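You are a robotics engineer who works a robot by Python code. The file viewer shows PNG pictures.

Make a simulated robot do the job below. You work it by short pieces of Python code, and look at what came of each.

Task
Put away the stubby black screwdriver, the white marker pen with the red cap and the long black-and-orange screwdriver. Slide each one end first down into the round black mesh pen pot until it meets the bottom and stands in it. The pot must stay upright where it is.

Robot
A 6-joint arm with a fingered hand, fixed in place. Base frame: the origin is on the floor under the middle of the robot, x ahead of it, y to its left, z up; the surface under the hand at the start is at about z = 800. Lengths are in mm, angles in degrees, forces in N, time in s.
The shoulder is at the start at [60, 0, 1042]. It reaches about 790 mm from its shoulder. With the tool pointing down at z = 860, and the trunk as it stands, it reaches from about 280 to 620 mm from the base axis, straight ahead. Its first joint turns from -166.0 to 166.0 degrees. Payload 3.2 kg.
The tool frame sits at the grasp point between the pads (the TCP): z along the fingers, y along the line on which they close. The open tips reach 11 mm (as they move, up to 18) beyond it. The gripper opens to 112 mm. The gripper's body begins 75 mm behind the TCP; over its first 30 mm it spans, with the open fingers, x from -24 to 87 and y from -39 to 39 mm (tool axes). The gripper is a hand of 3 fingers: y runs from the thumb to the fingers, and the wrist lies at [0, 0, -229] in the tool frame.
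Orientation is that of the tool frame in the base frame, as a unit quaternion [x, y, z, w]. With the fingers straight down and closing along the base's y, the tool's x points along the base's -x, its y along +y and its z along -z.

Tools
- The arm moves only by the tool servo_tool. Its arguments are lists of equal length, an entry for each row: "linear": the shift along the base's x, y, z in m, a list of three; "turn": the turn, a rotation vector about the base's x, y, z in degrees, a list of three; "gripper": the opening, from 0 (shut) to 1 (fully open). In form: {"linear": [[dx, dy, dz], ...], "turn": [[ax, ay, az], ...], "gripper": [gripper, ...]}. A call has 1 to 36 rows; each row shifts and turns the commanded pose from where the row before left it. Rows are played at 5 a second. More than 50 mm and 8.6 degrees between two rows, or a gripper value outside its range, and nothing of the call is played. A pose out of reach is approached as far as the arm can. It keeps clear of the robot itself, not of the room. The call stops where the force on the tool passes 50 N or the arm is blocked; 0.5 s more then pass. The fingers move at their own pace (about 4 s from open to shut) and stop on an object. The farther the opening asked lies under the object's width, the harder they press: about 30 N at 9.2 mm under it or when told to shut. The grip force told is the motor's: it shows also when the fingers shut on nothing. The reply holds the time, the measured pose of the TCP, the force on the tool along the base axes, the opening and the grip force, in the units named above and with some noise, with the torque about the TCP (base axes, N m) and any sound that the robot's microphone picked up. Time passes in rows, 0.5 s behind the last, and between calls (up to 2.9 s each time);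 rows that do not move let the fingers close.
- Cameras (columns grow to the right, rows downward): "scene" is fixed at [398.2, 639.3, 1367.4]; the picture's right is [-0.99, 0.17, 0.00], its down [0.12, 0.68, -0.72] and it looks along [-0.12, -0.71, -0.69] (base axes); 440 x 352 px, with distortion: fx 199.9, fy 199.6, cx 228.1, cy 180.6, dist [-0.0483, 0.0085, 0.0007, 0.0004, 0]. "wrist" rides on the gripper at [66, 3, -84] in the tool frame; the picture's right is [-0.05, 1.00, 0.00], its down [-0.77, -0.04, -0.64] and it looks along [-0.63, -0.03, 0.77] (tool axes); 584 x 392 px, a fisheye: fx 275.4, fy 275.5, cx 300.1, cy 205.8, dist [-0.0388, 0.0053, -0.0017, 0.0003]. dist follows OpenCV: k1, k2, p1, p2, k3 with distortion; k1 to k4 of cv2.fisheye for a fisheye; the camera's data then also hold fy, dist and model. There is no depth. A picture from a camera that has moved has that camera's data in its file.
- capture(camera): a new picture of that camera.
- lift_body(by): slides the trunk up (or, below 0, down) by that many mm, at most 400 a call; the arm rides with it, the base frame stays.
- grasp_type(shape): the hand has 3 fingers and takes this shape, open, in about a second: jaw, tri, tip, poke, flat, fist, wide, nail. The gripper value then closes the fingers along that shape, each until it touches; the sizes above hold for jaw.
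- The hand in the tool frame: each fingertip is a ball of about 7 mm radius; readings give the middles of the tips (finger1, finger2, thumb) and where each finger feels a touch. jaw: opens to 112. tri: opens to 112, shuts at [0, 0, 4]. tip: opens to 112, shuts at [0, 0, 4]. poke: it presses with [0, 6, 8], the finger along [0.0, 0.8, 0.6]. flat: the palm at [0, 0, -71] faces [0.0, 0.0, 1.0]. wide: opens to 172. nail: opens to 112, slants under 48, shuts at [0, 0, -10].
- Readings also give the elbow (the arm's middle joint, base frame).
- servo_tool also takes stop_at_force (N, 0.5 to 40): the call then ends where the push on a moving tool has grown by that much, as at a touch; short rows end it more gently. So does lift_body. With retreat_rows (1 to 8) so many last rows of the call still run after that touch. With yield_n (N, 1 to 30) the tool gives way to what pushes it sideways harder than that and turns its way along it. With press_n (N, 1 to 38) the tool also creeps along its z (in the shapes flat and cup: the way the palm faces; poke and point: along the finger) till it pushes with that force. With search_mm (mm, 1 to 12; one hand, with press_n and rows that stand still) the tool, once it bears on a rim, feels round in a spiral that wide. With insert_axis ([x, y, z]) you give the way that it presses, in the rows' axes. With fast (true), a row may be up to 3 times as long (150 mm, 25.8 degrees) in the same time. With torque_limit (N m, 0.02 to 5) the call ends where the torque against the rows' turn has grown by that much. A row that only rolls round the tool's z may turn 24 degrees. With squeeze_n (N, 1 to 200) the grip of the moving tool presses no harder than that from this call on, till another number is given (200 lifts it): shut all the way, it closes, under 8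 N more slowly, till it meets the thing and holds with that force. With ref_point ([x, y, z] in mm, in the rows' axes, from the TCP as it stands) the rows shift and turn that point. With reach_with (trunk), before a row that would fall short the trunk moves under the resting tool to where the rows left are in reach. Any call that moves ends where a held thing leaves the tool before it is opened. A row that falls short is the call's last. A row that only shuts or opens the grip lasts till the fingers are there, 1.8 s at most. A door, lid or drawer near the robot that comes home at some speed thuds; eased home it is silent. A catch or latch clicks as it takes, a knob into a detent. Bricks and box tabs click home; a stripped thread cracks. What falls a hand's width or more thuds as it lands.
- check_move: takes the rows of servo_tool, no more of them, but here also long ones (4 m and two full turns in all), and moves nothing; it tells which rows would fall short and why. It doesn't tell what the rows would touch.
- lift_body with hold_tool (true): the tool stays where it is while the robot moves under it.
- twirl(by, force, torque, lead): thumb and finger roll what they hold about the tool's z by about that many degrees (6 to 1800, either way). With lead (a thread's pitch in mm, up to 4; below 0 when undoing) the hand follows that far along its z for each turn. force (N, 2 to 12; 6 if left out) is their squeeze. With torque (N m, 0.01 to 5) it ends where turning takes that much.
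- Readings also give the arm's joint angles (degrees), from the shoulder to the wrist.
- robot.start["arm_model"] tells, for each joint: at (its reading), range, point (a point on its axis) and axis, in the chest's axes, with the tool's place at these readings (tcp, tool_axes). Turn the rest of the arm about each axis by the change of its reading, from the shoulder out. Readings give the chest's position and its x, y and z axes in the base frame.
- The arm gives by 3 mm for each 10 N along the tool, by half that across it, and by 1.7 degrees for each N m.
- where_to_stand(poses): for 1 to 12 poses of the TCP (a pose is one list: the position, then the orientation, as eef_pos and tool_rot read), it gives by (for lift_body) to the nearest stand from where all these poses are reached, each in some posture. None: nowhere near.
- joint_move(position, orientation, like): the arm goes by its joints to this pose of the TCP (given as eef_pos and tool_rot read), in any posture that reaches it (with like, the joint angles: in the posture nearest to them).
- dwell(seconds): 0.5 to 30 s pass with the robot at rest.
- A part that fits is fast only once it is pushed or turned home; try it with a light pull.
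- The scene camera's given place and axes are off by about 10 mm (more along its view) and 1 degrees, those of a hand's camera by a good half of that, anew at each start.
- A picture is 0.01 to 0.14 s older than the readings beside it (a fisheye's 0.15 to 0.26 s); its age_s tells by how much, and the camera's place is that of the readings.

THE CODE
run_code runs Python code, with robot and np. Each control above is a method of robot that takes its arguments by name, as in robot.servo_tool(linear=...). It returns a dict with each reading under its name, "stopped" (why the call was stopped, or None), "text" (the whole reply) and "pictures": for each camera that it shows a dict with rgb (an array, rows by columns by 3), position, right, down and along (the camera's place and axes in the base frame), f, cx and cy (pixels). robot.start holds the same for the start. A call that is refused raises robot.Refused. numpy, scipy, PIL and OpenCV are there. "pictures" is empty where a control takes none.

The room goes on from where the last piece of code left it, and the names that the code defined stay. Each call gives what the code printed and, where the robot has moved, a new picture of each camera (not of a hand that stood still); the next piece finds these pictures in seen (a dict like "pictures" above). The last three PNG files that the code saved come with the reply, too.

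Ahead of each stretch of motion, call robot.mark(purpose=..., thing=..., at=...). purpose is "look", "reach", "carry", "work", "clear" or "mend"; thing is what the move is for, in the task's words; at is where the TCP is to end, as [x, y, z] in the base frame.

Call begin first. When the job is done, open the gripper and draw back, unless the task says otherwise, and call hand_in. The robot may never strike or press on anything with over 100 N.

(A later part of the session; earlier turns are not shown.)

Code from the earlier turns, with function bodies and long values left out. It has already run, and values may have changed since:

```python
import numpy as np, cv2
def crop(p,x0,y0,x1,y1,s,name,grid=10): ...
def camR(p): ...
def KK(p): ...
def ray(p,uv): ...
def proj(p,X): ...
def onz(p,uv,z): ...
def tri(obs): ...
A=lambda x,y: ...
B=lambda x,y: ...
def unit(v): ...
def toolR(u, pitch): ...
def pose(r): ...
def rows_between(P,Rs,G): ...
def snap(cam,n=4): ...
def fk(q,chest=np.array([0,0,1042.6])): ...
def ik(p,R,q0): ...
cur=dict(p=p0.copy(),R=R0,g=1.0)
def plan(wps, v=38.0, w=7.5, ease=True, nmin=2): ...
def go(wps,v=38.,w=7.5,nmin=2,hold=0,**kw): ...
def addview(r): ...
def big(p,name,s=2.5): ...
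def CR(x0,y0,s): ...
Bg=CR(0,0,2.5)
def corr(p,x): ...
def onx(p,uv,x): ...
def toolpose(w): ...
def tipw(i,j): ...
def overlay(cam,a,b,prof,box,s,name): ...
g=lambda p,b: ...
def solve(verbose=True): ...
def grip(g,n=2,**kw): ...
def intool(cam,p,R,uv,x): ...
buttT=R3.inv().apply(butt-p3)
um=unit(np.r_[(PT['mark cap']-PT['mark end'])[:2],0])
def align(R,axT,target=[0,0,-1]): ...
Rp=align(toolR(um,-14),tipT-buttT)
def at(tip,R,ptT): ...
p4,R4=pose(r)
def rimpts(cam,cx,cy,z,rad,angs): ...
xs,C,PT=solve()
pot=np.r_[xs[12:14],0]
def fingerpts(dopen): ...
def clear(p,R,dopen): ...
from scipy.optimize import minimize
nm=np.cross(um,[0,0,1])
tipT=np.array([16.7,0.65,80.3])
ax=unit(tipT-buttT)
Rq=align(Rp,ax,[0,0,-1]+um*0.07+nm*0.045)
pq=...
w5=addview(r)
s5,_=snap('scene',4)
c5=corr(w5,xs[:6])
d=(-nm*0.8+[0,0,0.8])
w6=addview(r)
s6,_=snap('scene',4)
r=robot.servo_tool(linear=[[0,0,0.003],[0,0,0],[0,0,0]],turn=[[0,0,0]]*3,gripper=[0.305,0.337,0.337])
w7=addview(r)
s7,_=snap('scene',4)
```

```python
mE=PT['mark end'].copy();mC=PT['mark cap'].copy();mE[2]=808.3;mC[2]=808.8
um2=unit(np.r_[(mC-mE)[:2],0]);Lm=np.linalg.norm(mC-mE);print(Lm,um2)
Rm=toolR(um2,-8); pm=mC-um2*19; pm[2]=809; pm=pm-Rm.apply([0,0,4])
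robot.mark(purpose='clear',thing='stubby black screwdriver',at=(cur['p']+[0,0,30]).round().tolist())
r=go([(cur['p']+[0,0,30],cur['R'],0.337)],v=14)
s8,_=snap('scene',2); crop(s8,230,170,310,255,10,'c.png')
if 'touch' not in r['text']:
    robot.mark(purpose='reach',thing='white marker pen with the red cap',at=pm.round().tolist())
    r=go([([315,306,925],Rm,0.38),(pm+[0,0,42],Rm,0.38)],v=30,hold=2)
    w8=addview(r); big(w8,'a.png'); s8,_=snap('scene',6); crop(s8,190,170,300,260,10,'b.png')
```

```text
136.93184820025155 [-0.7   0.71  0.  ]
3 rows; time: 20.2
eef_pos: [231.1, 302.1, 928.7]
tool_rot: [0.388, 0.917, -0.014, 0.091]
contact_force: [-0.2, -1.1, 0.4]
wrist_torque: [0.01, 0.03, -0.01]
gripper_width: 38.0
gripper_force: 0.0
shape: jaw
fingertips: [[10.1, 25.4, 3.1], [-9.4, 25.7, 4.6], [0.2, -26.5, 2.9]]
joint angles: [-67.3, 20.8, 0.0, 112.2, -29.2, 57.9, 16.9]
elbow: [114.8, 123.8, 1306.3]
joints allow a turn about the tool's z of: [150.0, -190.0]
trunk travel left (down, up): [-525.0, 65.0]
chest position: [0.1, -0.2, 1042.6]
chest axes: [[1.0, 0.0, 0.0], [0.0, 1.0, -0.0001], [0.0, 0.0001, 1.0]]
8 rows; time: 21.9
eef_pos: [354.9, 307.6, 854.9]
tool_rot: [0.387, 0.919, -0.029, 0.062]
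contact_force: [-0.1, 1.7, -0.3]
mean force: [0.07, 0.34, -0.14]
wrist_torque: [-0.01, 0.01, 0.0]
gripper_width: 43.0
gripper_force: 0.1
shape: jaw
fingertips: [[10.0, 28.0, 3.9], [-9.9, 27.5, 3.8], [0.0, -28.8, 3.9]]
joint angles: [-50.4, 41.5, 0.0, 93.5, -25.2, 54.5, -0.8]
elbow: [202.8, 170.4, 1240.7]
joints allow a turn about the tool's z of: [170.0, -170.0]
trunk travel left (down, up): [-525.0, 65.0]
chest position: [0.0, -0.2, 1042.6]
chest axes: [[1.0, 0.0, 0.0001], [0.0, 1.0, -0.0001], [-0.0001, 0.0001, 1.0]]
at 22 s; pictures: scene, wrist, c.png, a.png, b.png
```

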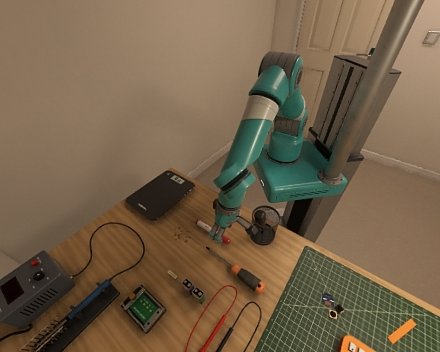

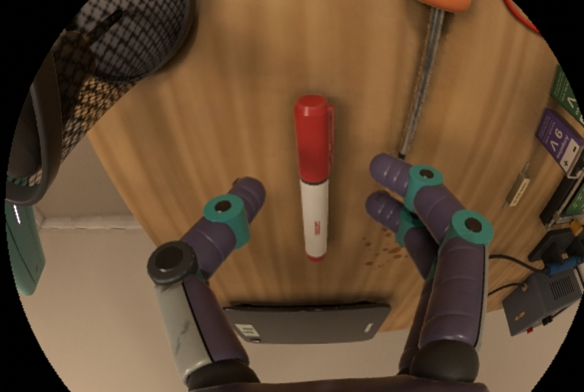

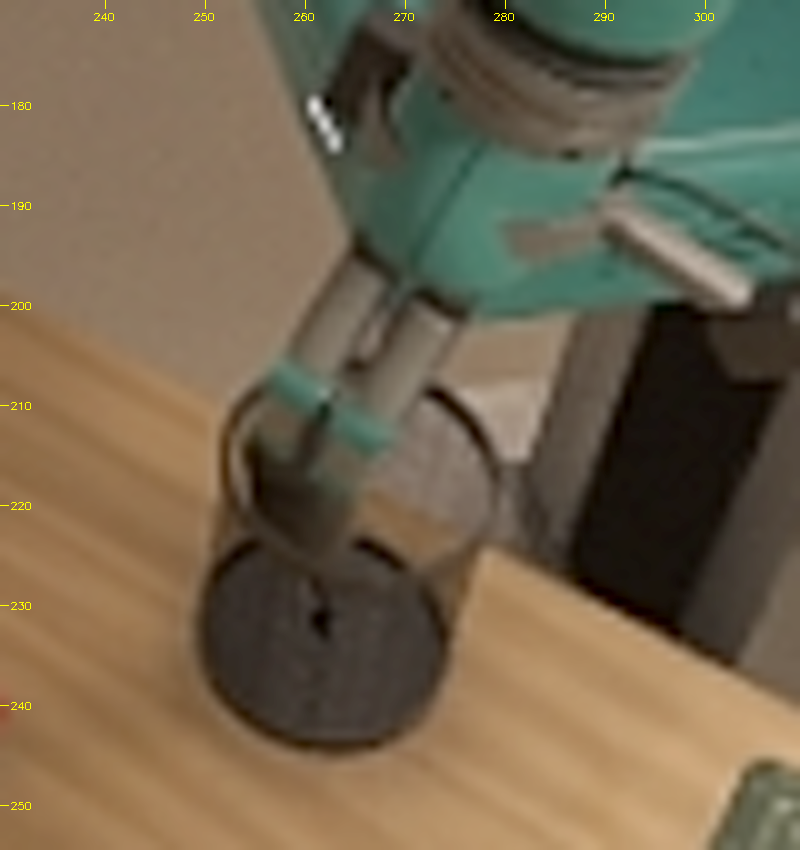

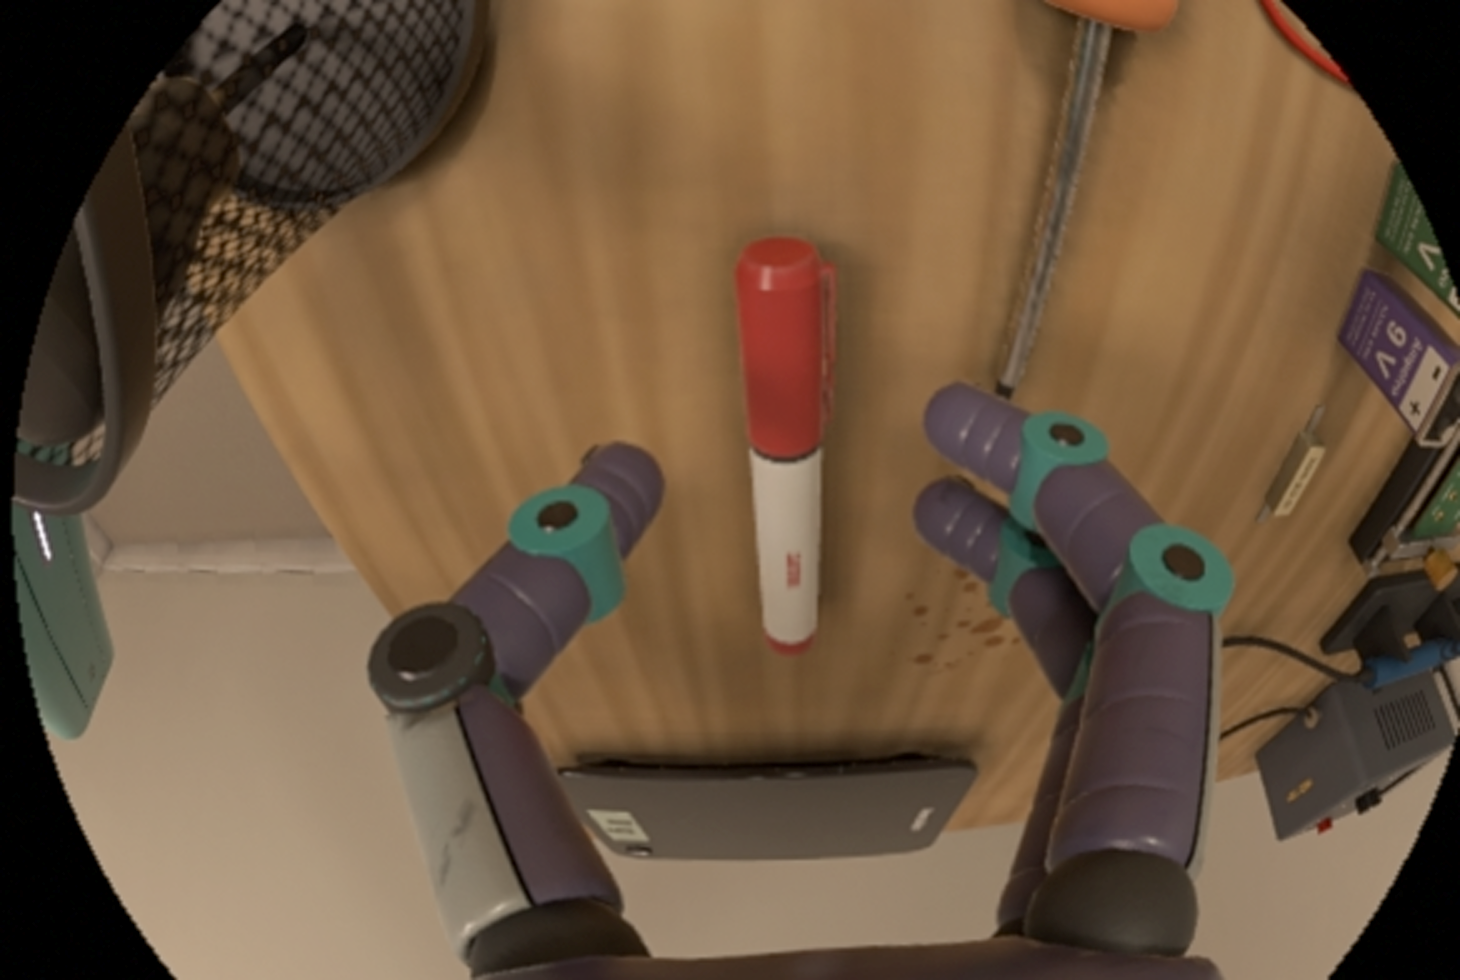

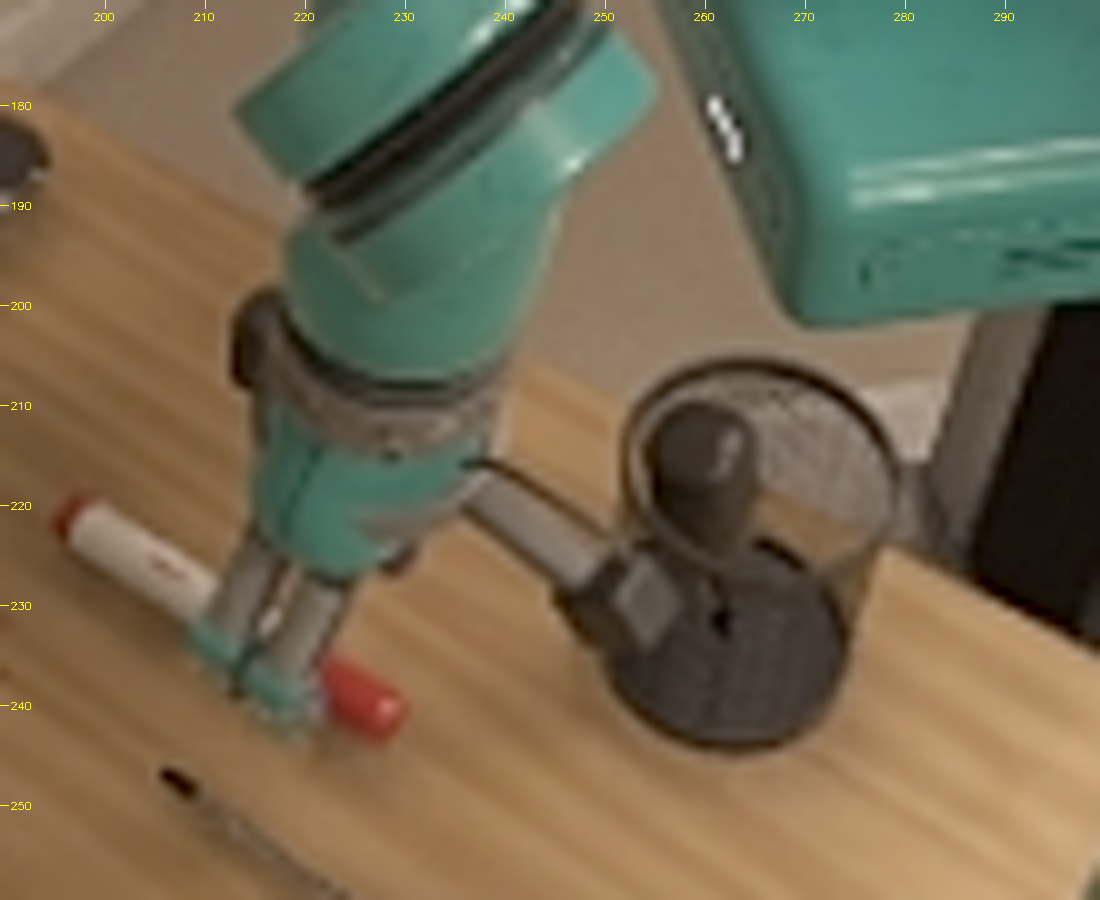

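```python
p8,R8=pose(r); c8=corr(w8,xs[:6]); print(R8.inv().apply(w8['position']-p8))
print('cap',onz(c8,Bg(779,253),809),'end',onz(c8,Bg(790,634),808.3),'join',onz(c8,Bg(786,438),808.8), mC,mE)
print('dia',np.linalg.norm(onz(c8,Bg(738,300),809)-onz(c8,Bg(821,300),809)),np.linalg.norm(onz(c8,Bg(753,480),809)-onz(c8,Bg(822,480),809)))
print('stain',proj(c8,PT['stain2'])*2.5+1.25,proj(c8,PT['stain3'])*2.5+1.25)
S10=CR(190,170,10)
cs=corr(s8,xs[6:12])
stip,e=tri([(c8,Bg(306,31)),(cs,S10(722,637))]);print(stip,e,(stip-pot)@um,(stip-pot)@nm)
sb=onz(cs,S10(704,443),884);print(sb,(sb-pot)@um,(sb-pot)@nm)
overlay(c8,mE,mC,[(0,7.5),(8,8.5),(88,9),(Lm-4,9.3),(Lm,7)],(270,80,360,275),5,'a.png')
overlay(cs,pot+[0,0,800],pot+[0,0,900],[(0,41),(94.4,39)],(235,195,295,255),14,'b.png')
```

```text
[ 66.91   3.48 -82.53]
cap [339.82 322.09 809.  ] end [433.21 227.4  808.3 ] join [373.67 287.98 808.8 ] [339.97 321.7  808.8 ] [436.02 224.11 808.3 ]
dia 16.706337641572297 17.175906705440713
stain [[989.25 625.94]] [[923.11 660.2 ]]
[229.42 304.51 801.41] [0.21366830005320012, 0.21366830005330342] 0.48780285826496556 -2.0872702977617332
[240.06 287.08 884.  ] -19.409029139300543 -6.695185092557355
at 22 s; pictures: a.png, b.png
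```

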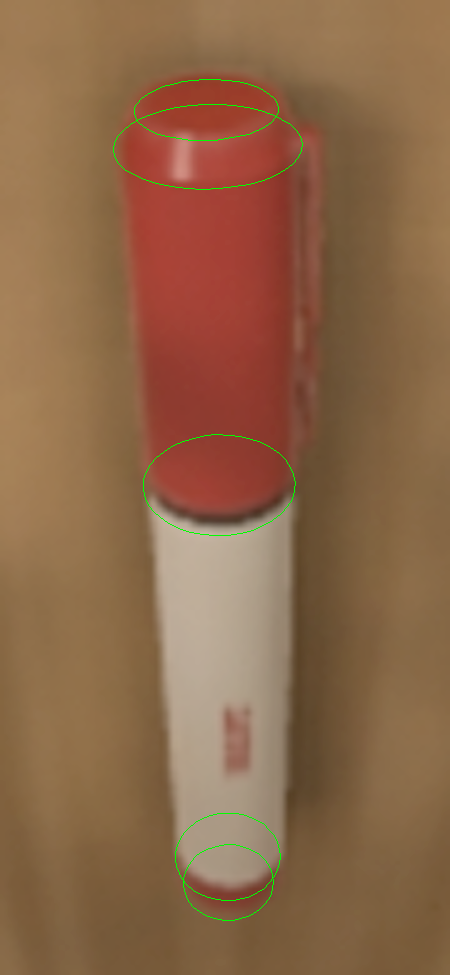

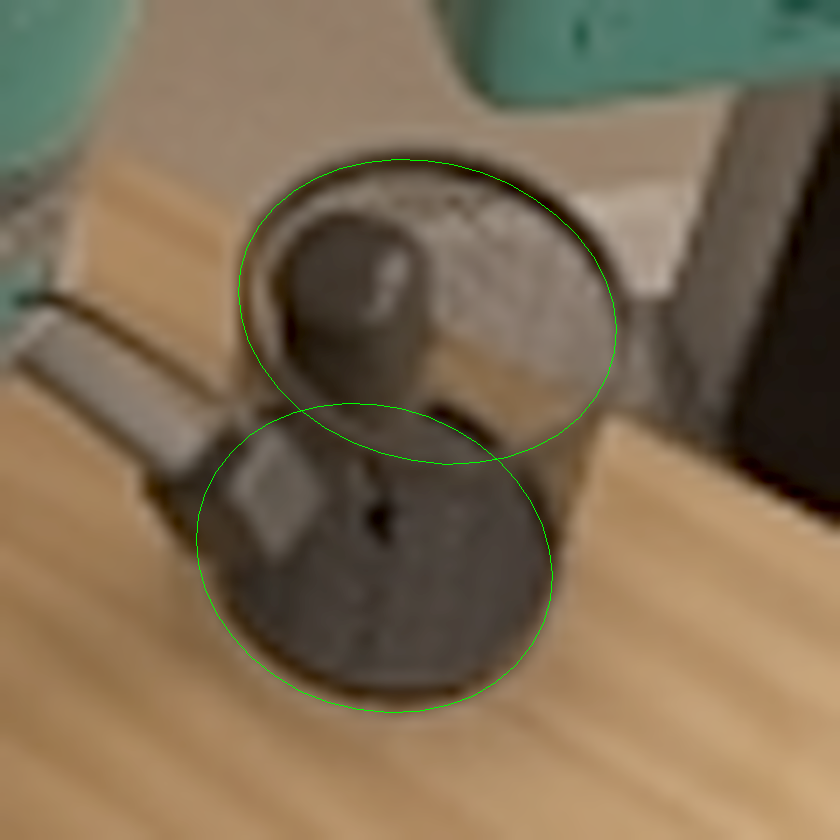

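```python
cur['p']=p8
mC=np.array([339.8,322.0,808.3]); mE=np.array([435.0,225.3,808.0]); Lm=np.linalg.norm(mC-mE)
pm=mC-um2*18; pm[2]=809; pm=pm-Rm.apply([0,0,4])+nm*0.5
robot.mark(purpose='reach',thing='white marker pen with the red cap',at=pm.round().tolist())
r=go([(pm,Rm,0.29)],v=12,stop_at_force=5)
if not r['stopped']: r=grip(0,2,squeeze_n=14)
w9=addview(r); crop(w9,200,90,440,310,4,'a.png')
```

```text
4 rows; time: 24.0
eef_pos: [353.1, 310.9, 812.8]
tool_rot: [0.387, 0.919, -0.029, 0.062]
contact_force: [-0.4, -1.1, 0.9]
wrist_torque: [0.04, 0.01, 0.0]
gripper_width: 32.3
gripper_force: 0.0
shape: jaw
fingertips: [[10.0, 21.9, 4.7], [-10.0, 21.6, 4.8], [-0.3, -22.8, 2.8]]
touch: [[14.2, 21.2, 11.7], -, -]
joint angles: [-50.9, 46.7, 0.0, 94.0, -24.4, 47.9, 3.2]
elbow: [213.2, 185.6, 1219.7]
joints allow a turn about the tool's z of: [170.0, -170.0]
trunk travel left (down, up): [-525.0, 65.0]
chest position: [0.0, -0.2, 1042.6]
chest axes: [[1.0, 0.0, 0.0001], [0.0, 1.0, 0.0], [-0.0001, 0.0, 1.0]]
time: 25.7
eef_pos: [352.3, 309.2, 812.9]
tool_rot: [0.387, 0.919, -0.029, 0.062]
contact_force: [-0.1, -0.3, 0.6]
mean force: [0.28, 0.34, 0.75]
wrist_torque: [0.02, -0.01, -0.01]
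gripper_width: 17.4
gripper_force: 14.0
shape: jaw
fingertips: [[9.8, 12.9, 2.5], [-9.9, 12.7, 4.1], [0.0, -13.4, 2.4]]
touch: [[10.2, 9.5, 1.7], [-10.8, 9.2, 2.8], [-0.2, -9.7, 0.6]]
joint angles: [-50.8, 46.7, 0.0, 94.2, -24.4, 47.6, 3.3]
elbow: [211.6, 185.6, 1224.8]
joints allow a turn about the tool's z of: [170.0, -170.0]
trunk travel left (down, up): [-525.0, 65.0]
chest position: [0.1, -0.1, 1042.6]
chest axes: [[1.0, 0.0, 0.0], [0.0, 1.0, -0.0001], [0.0, 0.0001, 1.0]]
at 26 s; pictures: scene, wrist, a.png
```

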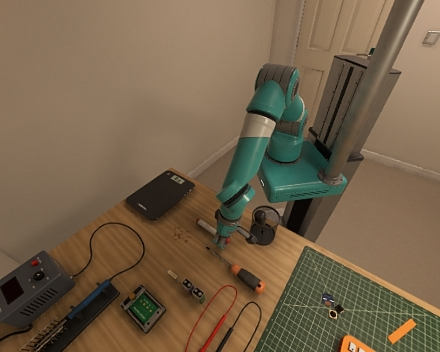

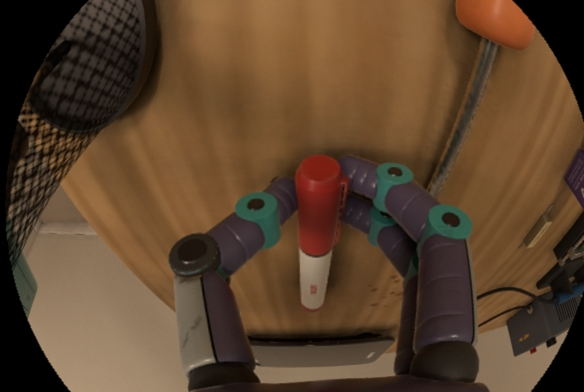

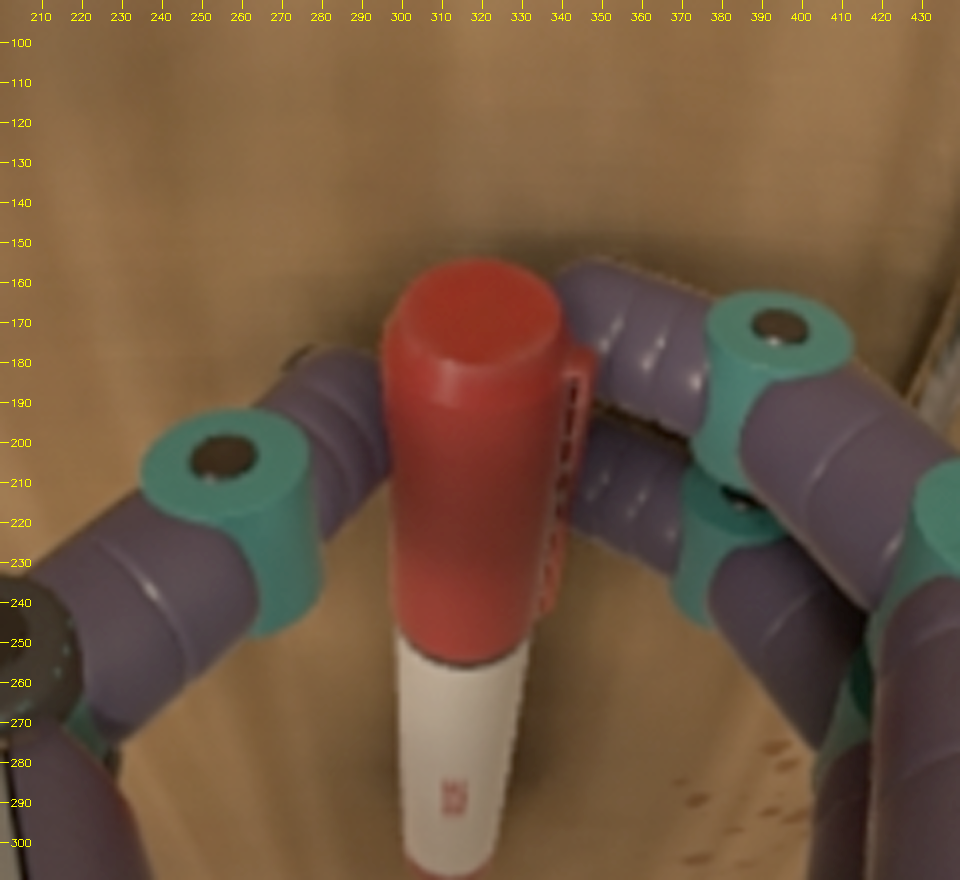

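```python
p9,R9=pose(r); c9=corr(w9,xs[:6]); Va=CR(200,90,4)
def bywidth(cam,a,b,rad):
    d1,d2=ray(cam,a),ray(cam,b); h=np.arccos(d1@d2)/2; return cam['position']+unit(d1+d2)*rad/np.sin(h)
for a,b in [((384,370),(567,365)),((396,640),(531,640)),((404,840),(496,840))]: print(R9.inv().apply(bywidth(c9,Va(*a),Va(*b),8.45)-p9))
print(R9.inv().apply(mC-p9),R9.inv().apply(mE-p9),proj(c9,mC),Va(481,312),proj(c9,mE))
capT=intool(c9,p9,R9,Va(481,312),18.); endT=R9.inv().apply(mE-p9); print(capT,endT)
pot1=pot-nm*2.0+um*0.3
def PP(u,n,z): return pot1+um*u+nm*n+[0,0,z]
Rv=align(toolR(um,78),endT-capT)
e0=p9+R9.apply(endT)
Ra=toolR(um,-2);Rb=toolR(um,38);Rd=toolR(um,66)
eh=PP(11,-19,912)
wps=[(at(e0+[0,0,22],Ra,endT),Ra,0),(at(e0*.5+eh*.5+[0,0,45],Rb,endT),Rb,0),(at(e0*.13+eh*.87+[0,0,27],Rd,endT),Rd,0),(at(eh,Rv,endT),Rv,0)]
cur['p']=p9
rows,Pp,Rr=plan(wps,v=32,w=7)
ok=True
for a,b in zip(Pp,Rr):
    t=a+b.apply(endT); d=np.linalg.norm((t-pot1)[:2]); print(a,t,round(d,1)); ok&= not(d<60 and t[2]<910)
if ok:
    robot.mark(purpose='carry',thing='white marker pen with the red cap',at=(wps[-1][0]-[0,0,110]).round().tolist())
    r=go(wps,v=32,w=7,hold=2)
    w10=addview(r); big(w10,'a.png'); s10,_=snap('scene',4); crop(s10,210,130,330,255,8,'b.png')
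```

```text
[ 8.65  0.9  -2.2 ]
[-37.6   -0.51   5.3 ]
[-110.01   -3.02   19.39]
[18.35  0.02  2.11] [-116.03    0.6    20.94] [[314.95 152.79]] (319.75, 167.5) [[316.86 301.64]]
[18.    1.17 -7.67] [-116.03    0.6    20.94]
[352.3 309.2 812.9] [435.38 225.66 808.32] 220.3
[352.7  308.72 824.84] [435.56 225.29 816.06] 220.6
[352.86 308.2  847.49] [434.97 225.33 830.31] 220.1
[347.25 309.05 877.85] [427.19 228.39 846.15] 211.7
[333.16 311.1  907.91] [409.68 233.93 862.18] 193.4
[314.02 313.65 936.41] [385.92 241.2  877.38] 168.6
[293.25 316.03 962.1 ] [359.38 249.46 890.71] 140.9
[274.26 317.57 983.74] [333.58 257.93 901.11] 113.9
[ 259.56  317.6  1000.95] [311.15 265.86 908.41] 90.2
[ 245.82  316.08 1017.51] [288.85 273.06 916.52] 67.0
[ 232.9   313.48 1031.33] [266.7  279.87 923.49] 44.5
[ 221.58  310.32 1039.22] [245.63 286.66 926.24] 23.9
[ 212.48  306.57 1038.55] [226.52 293.36 922.22] 11.5
[ 207.25  302.89 1033.54] [214.21 297.2  915.97] 17.0
[ 204.94  300.9  1029.84] [208.34 298.99 912.  ] 22.0
16 rows; time: 29.0
eef_pos: [204.0, 302.0, 1031.0]
tool_rot: [0.301, 0.716, 0.245, -0.58]
contact_force: [0.3, -0.1, -0.2]
mean force: [-0.19, -0.05, -0.82]
wrist_torque: [-0.01, -0.01, 0.01]
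gripper_width: 17.2
gripper_force: 14.2
shape: jaw
fingertips: [[9.8, 12.9, 2.5], [-9.9, 12.7, 4.1], [0.0, -13.4, 2.4]]
touch: [[9.6, 9.3, 1.3], [-9.9, 9.1, 2.9], [0.4, -9.6, 1.3]]
joint angles: [-25.2, 28.5, 0.0, 121.1, 33.0, 108.2, -96.1]
elbow: [215.8, 74.3, 1284.0]
joints allow a turn about the tool's z of: [260.0, -70.0]
trunk travel left (down, up): [-525.0, 65.0]
chest position: [0.0, -0.2, 1042.6]
chest axes: [[1.0, 0.0, 0.0001], [0.0, 1.0, -0.0001], [-0.0001, 0.0001, 1.0]]
at 29 s; pictures: scene, wrist, a.png, b.png
```

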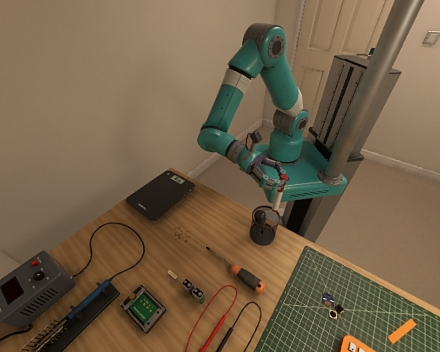

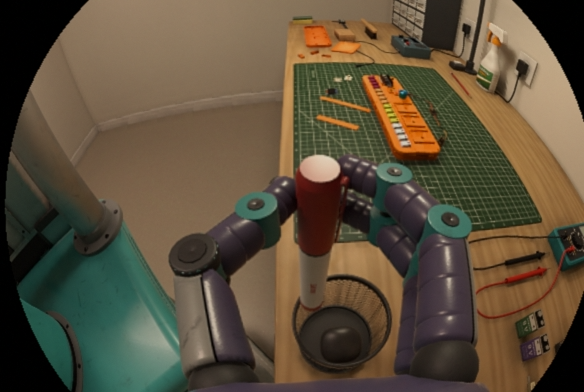

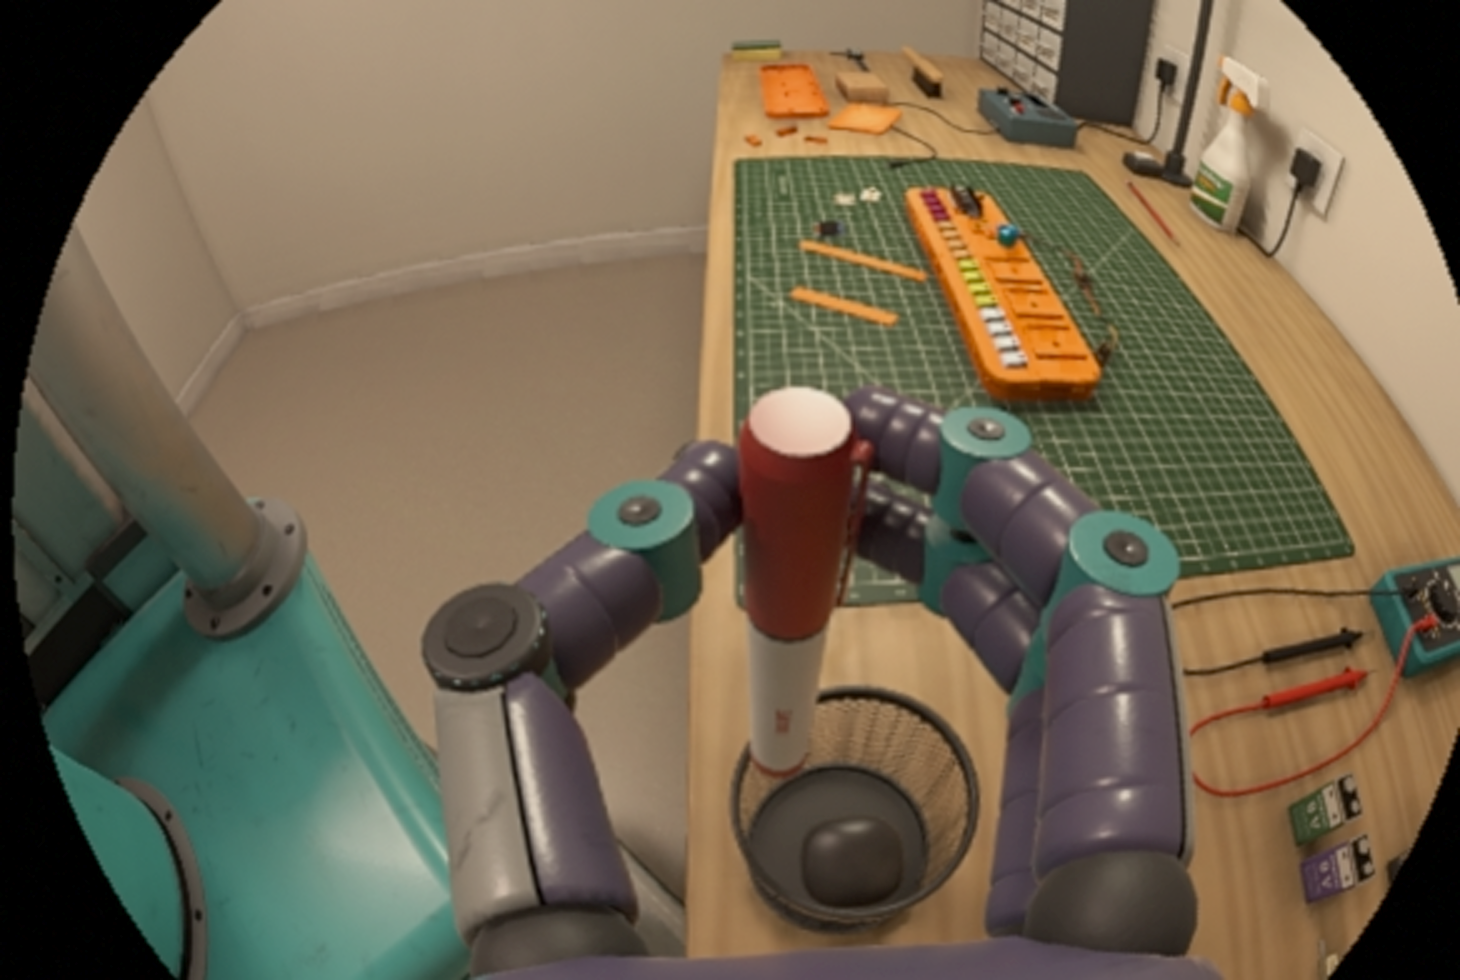

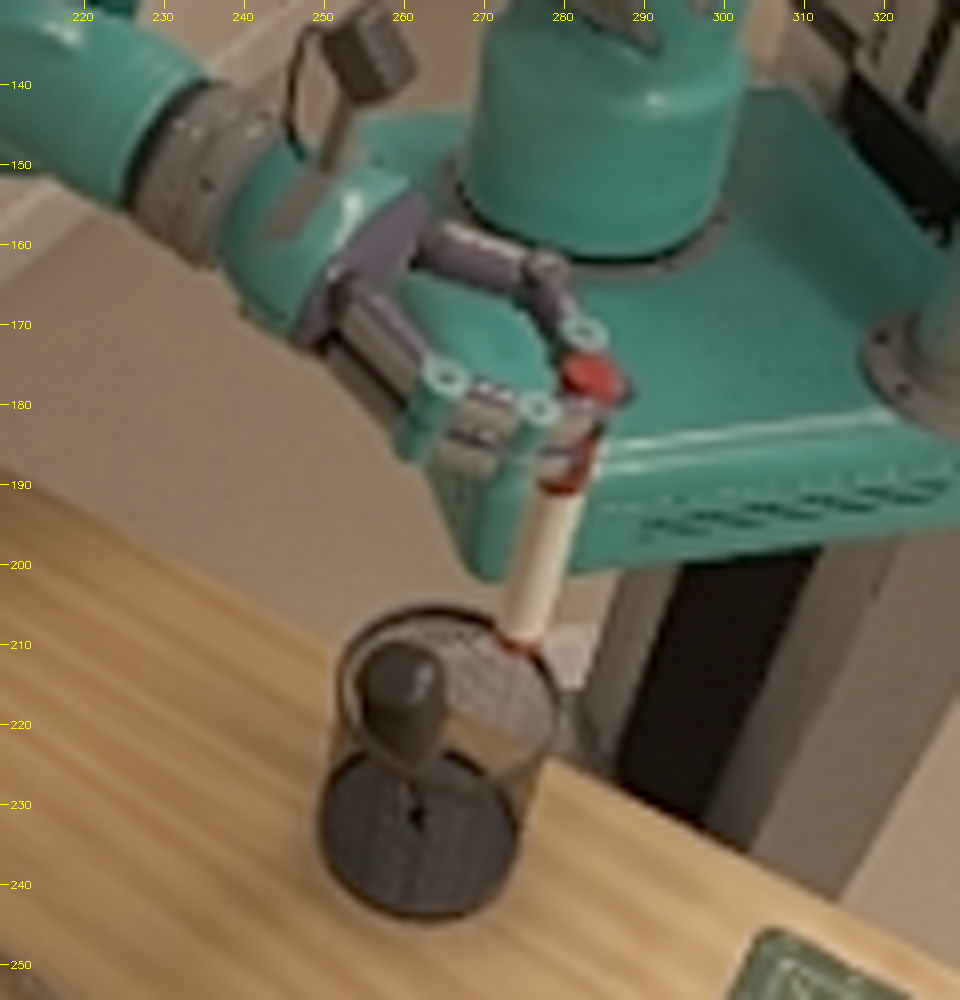

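```python
p10,R10=pose(r); c10=corr(w10,xs[:6]); cs=corr(s10,xs[6:12]); S8=CR(210,130,8)
def UN(X): return np.array([(X-pot1)@um,(X-pot1)@nm,X[2]])
Xe,e=tri([(c10,Bg(779,755)),(cs,S8(519,641))]);print('end',UN(Xe),e,R10.inv().apply(Xe-p10))
Xc,e=tri([(c10,Bg(801,421)),(cs,S8(592,372))]);print('cap',UN(Xc),e,R10.inv().apply(Xc-p10),np.linalg.norm(Xe-Xc))
Xs,e=tri([(c10,Bg(853,862)),(cs,S8(403,675))]);print('stub',UN(Xs),e, UN(stip))
overlay(c10,pot1+[0,0,800],pot1+[0,0,900],[(2,38),(94.4,37.2),(94.4,40.8)],(275,255,405,385),8,'a.png')
```

```text
end [ 14.26 -24.83 908.73] [0.2615321386247609, 0.2615321386247088] [-120.01   -5.04   23.4 ]
cap [  16.94  -19.52 1045.51] [0.17968211711913104, 0.1796821171191572] [14.35  0.5  -2.27] 136.90591279507584
stub [-18.29  -2.   887.54] [0.36585717351442903, 0.36585717351444075] [  0.19  -0.09 801.41]
at 29 s; pictures: a.png
```

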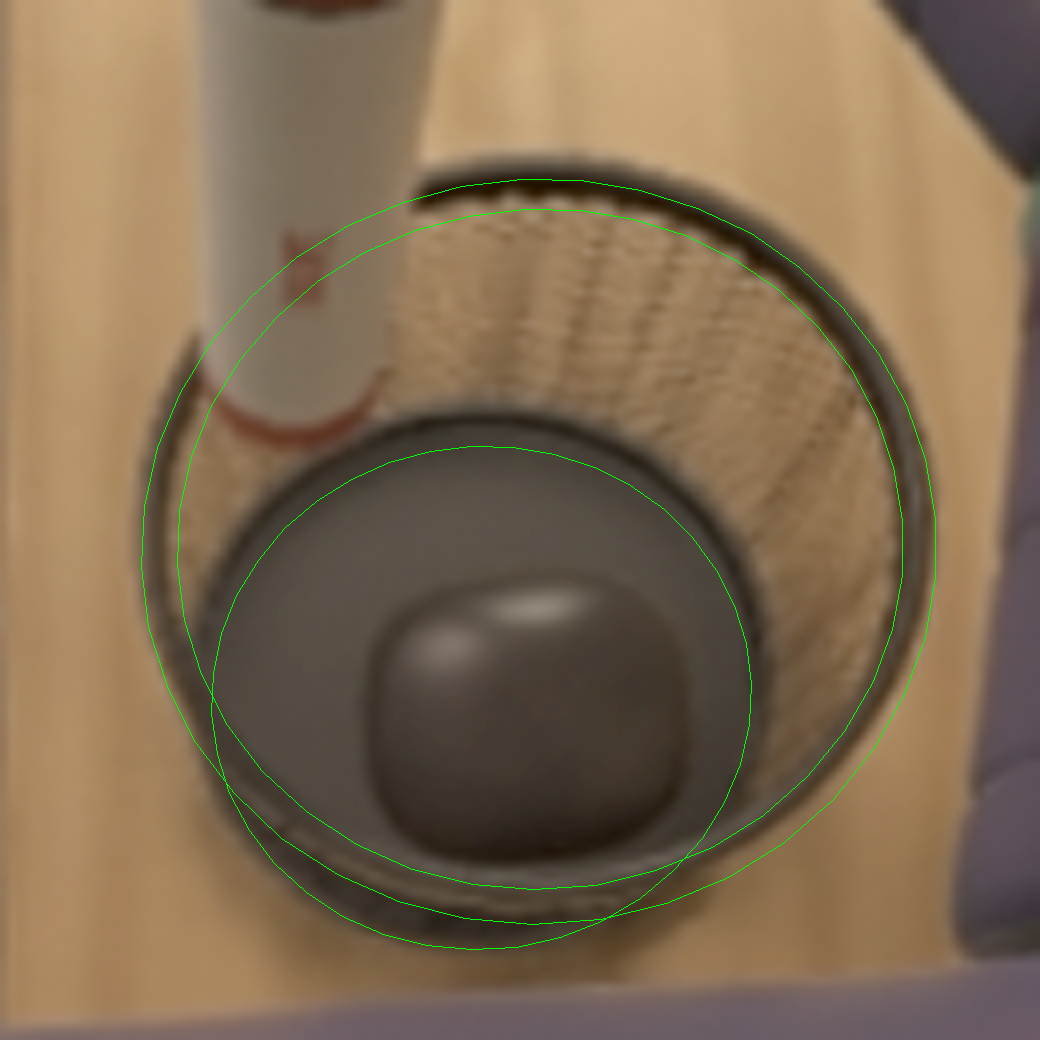

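```python
endT=np.array([-120,-4.7,22.3]);capT=np.array([15,.7,-2.7])
Rv=align(R10,endT-capT)
Rl=align(Rv,endT-capT,PP(11,-19,802)-PP(-5,-25,895))
cur['p'],cur['R']=p10,R10
wps=[(at(PP(10,-19,897),Rv,endT),Rv,0),(at(PP(10,-19.4,809),Rl,endT),Rl,0)]
rows,Pp,Rr=plan(wps,v=11)
def extend(rows,d,n):
    for _ in range(n):
        rows['linear'].append((np.array(d)/1000).tolist());rows['turn'].append([0,0,0]);rows['gripper'].append(rows['gripper'][-1])
extend(rows,[0,0,-1.2],10)
for a,b in zip(Pp,Rr):
    e=a+b.apply(endT);c=a+b.apply(capT); print(UN(e),UN(e+(c-e)*(895-e[2])/(c[2]-e[2])),a[2].round(1))
c=robot.check_move(**rows);print(c['text'])
if 'every row' in c['text']:
    robot.mark(purpose='carry',thing='white marker pen with the red cap',at=(wps[-1][0]-[0,0,6]).round().tolist())
    r=robot.servo_tool(**rows,stop_at_force=2.5);print(len(rows['linear']),r['text'])
    cur['p'],cur['R']=pose(r); print(UN(cur['p']+cur['R'].apply(endT)))
    w11=addview(r); crop(w11,200,130,460,380,4,'a.png'); s11,_=snap('scene',4); crop(s11,220,170,310,255,10,'b.png')
```

```text
[ 13.19 -24.49 908.97] [ 12.84 -25.02 895.  ] 1031.0
[ 12.02 -22.68 905.36] [ 11.84 -22.95 895.  ] 1027.4
[ 10.12 -19.36 898.08] [ 10.11 -19.37 895.  ] 1020.2
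[  9.21 -18.74 887.41] [  9.06 -18.8  895.  ] 1009.5
[  8.52 -18.56 876.67] [  7.78 -18.84 895.  ] 998.7
[  8.06 -18.48 865.84] [  6.25 -19.16 895.  ] 987.7
[  7.84 -18.49 854.9 ] [  4.49 -19.75 895.  ] 976.5
[  7.9  -18.6  843.82] [  2.51 -20.62 895.  ] 965.2
[  8.25 -18.78 832.6 ] [  0.33 -21.76 895.  ] 953.6
[  8.93 -19.05 821.19] [ -2.06 -23.17 895.  ] 941.8
[  9.6  -19.27 813.09] [ -3.86 -24.32 895.  ] 933.4
[ 10.  -19.4 809. ] [ -4.8  -24.95 895.  ] 929.1
every row is in reach
fingertips at the last pose, as now bent (base frame): [[224.0, 288.0, 927.0], [225.0, 290.0, 908.0], [207.0, 270.0, 915.0]]
21 time: 34.2
eef_pos: [218.8, 277.6, 929.2]
tool_rot: [0.246, 0.667, 0.309, -0.632]
contact_force: [0.7, -1.0, 1.3]
wrist_torque: [-0.03, 0.0, 0.0]
gripper_width: 16.9
gripper_force: 13.2
shape: jaw
fingertips: [[10.0, 11.7, 3.6], [-10.0, 11.8, 3.3], [-0.6, -14.4, 3.4]]
touch: [[9.6, 7.6, 0.4], [-10.3, 8.0, 3.3], [-0.4, -9.1, 0.7]]
joint angles: [-19.4, 54.9, 0.0, 116.2, 28.5, 113.8, -125.2]
elbow: [307.4, 87.3, 1184.4]
joints allow a turn about the tool's z of: [290.0, -40.0]
trunk travel left (down, up): [-525.0, 65.0]
chest position: [0.1, -0.2, 1042.5]
chest axes: [[1.0, 0.0, 0.0], [0.0, 1.0, 0.0], [0.0, 0.0, 1.0]]
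stopped in row 13: the force on the tool changed by as much as was asked; the commanded pose now lies on the row's line, as far along as the tool got
[  9.35 -18.77 809.11]
at 34 s; pictures: scene, wrist, a.png, b.png
```

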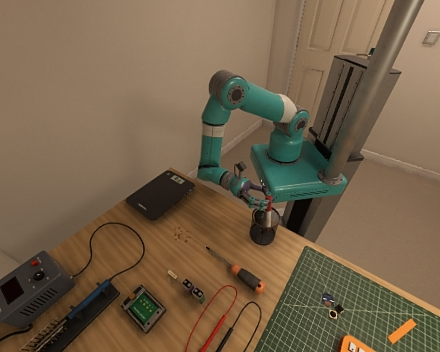

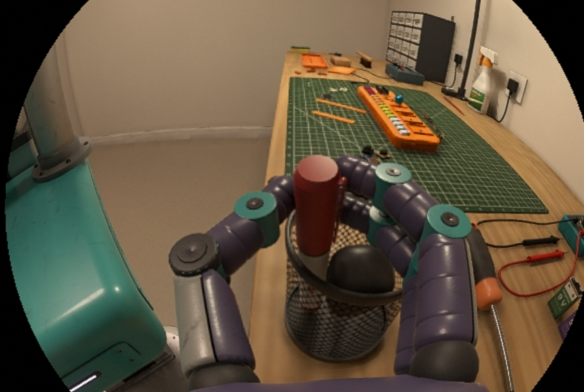

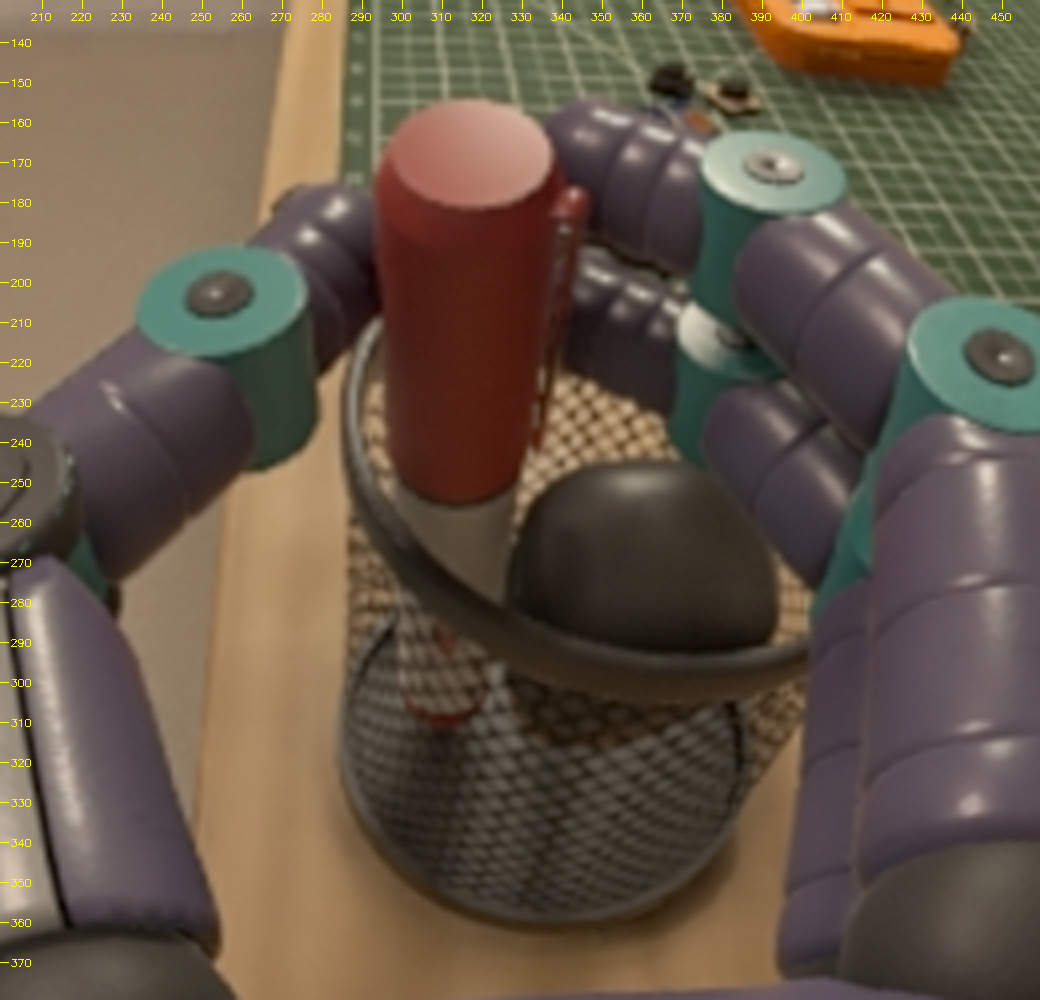

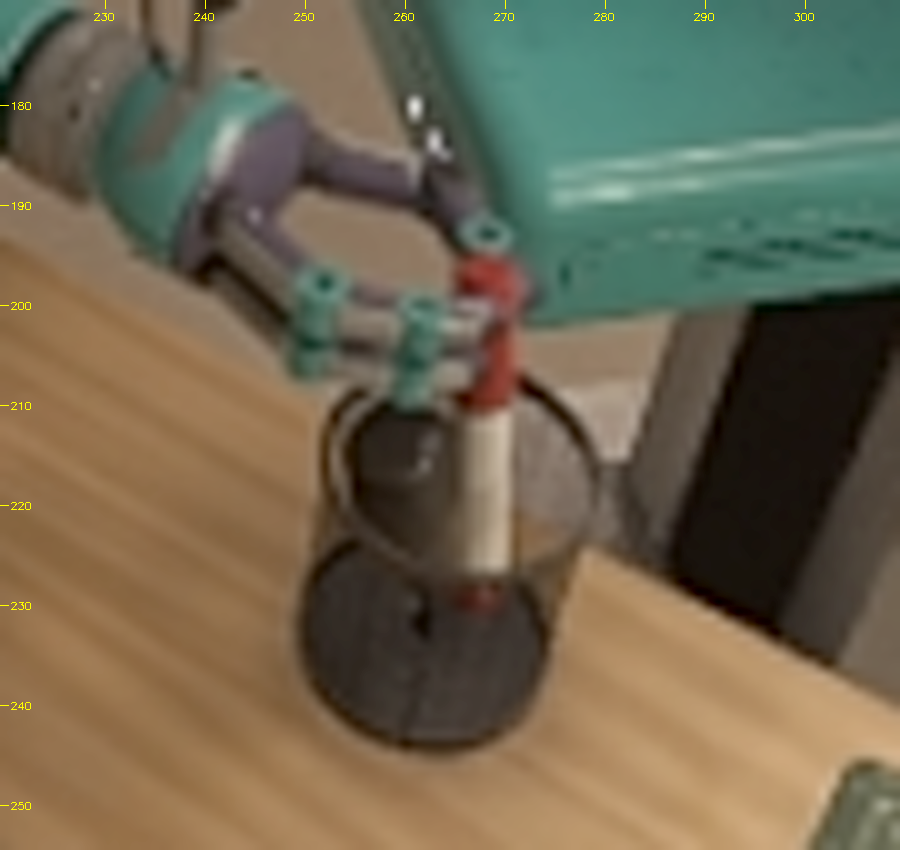

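```python
r=robot.dwell(seconds=0.6);print(r['text'])
w11=addview(r); s11,_=snap('scene',8)
p11,R11=pose(r); c11=corr(w11,xs[:6]); cs=corr(s11,xs[6:12]); print(R11.inv().apply(w11['position']-p11))
Wa=CR(200,130,4);S10=CR(220,170,10)
Xe,e=tri([(c11,Wa(443,695)),(cs,S10(478,598))]);print('end',UN(Xe),e,R11.inv().apply(Xe-p11))
Xc,e=tri([(c11,Wa(471,154)),(cs,S10(490,274))]);print('cap',UN(Xc),e,R11.inv().apply(Xc-p11),np.linalg.norm(Xe-Xc))
Xj,e=tri([(c11,Wa(457,462)),(cs,S10(489,397))]);print('join',UN(Xj),e)
Xs,e=tri([(c11,Wa(642,575)),(cs,S10(410,445))]);print('stub',UN(Xs),e)
overlay(c11,pot1+[0,0,800],pot1+[0,0,900],[(0,41),(94.4,37.2),(94.4,40.8)],(270,190,420,370),6,'a.png')
overlay(cs,p11+R11.apply(endT),p11+R11.apply(capT),[(0,7.5),(8,8.5),(88,8.5),(137,7)],(240,190,290,250),16,'b.png')
```

```text
time: 34.8
eef_pos: [218.7, 277.7, 929.2]
tool_rot: [0.247, 0.666, 0.309, -0.632]
contact_force: [0.9, -1.2, 0.8]
mean force: [0.19, 0.14, 0.91]
wrist_torque: [-0.02, -0.01, 0.0]
gripper_width: 16.9
gripper_force: 14.3
shape: jaw
fingertips: [[10.0, 11.7, 3.6], [-10.0, 11.8, 3.3], [-0.6, -14.4, 3.4]]
touch: [[10.2, 7.5, 1.2], [-9.7, 8.1, 3.2], [0.3, -9.4, 1.1]]
joint angles: [-19.4, 54.9, 0.0, 116.2, 28.5, 113.8, -125.2]
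elbow: [307.4, 87.3, 1184.4]
trunk travel left (down, up): [-525.0, 65.0]
chest position: [0.1, -0.2, 1042.6]
chest axes: [[1.0, 0.0, 0.0], [0.0, 1.0, -0.0001], [0.0, 0.0001, 1.0]]
[ 65.91   4.03 -84.38]
end [  8.72 -18.66 808.6 ] [0.84010774180464, 0.8401077418045934] [-120.55   -4.45   21.45]
cap [-12.76 -27.55 943.11] [0.6871854599346008, 0.6871854599344764] [13.92  0.37 -1.45] 136.4958851209805
join [ -5.48 -25.2  894.37] [1.9530009772766603, 1.9530009772766346]
stub [-18.07  -1.44 886.99] [1.6925744438859287, 1.692574443885943]
at 35 s; pictures: scene, wrist, a.png, b.png
```

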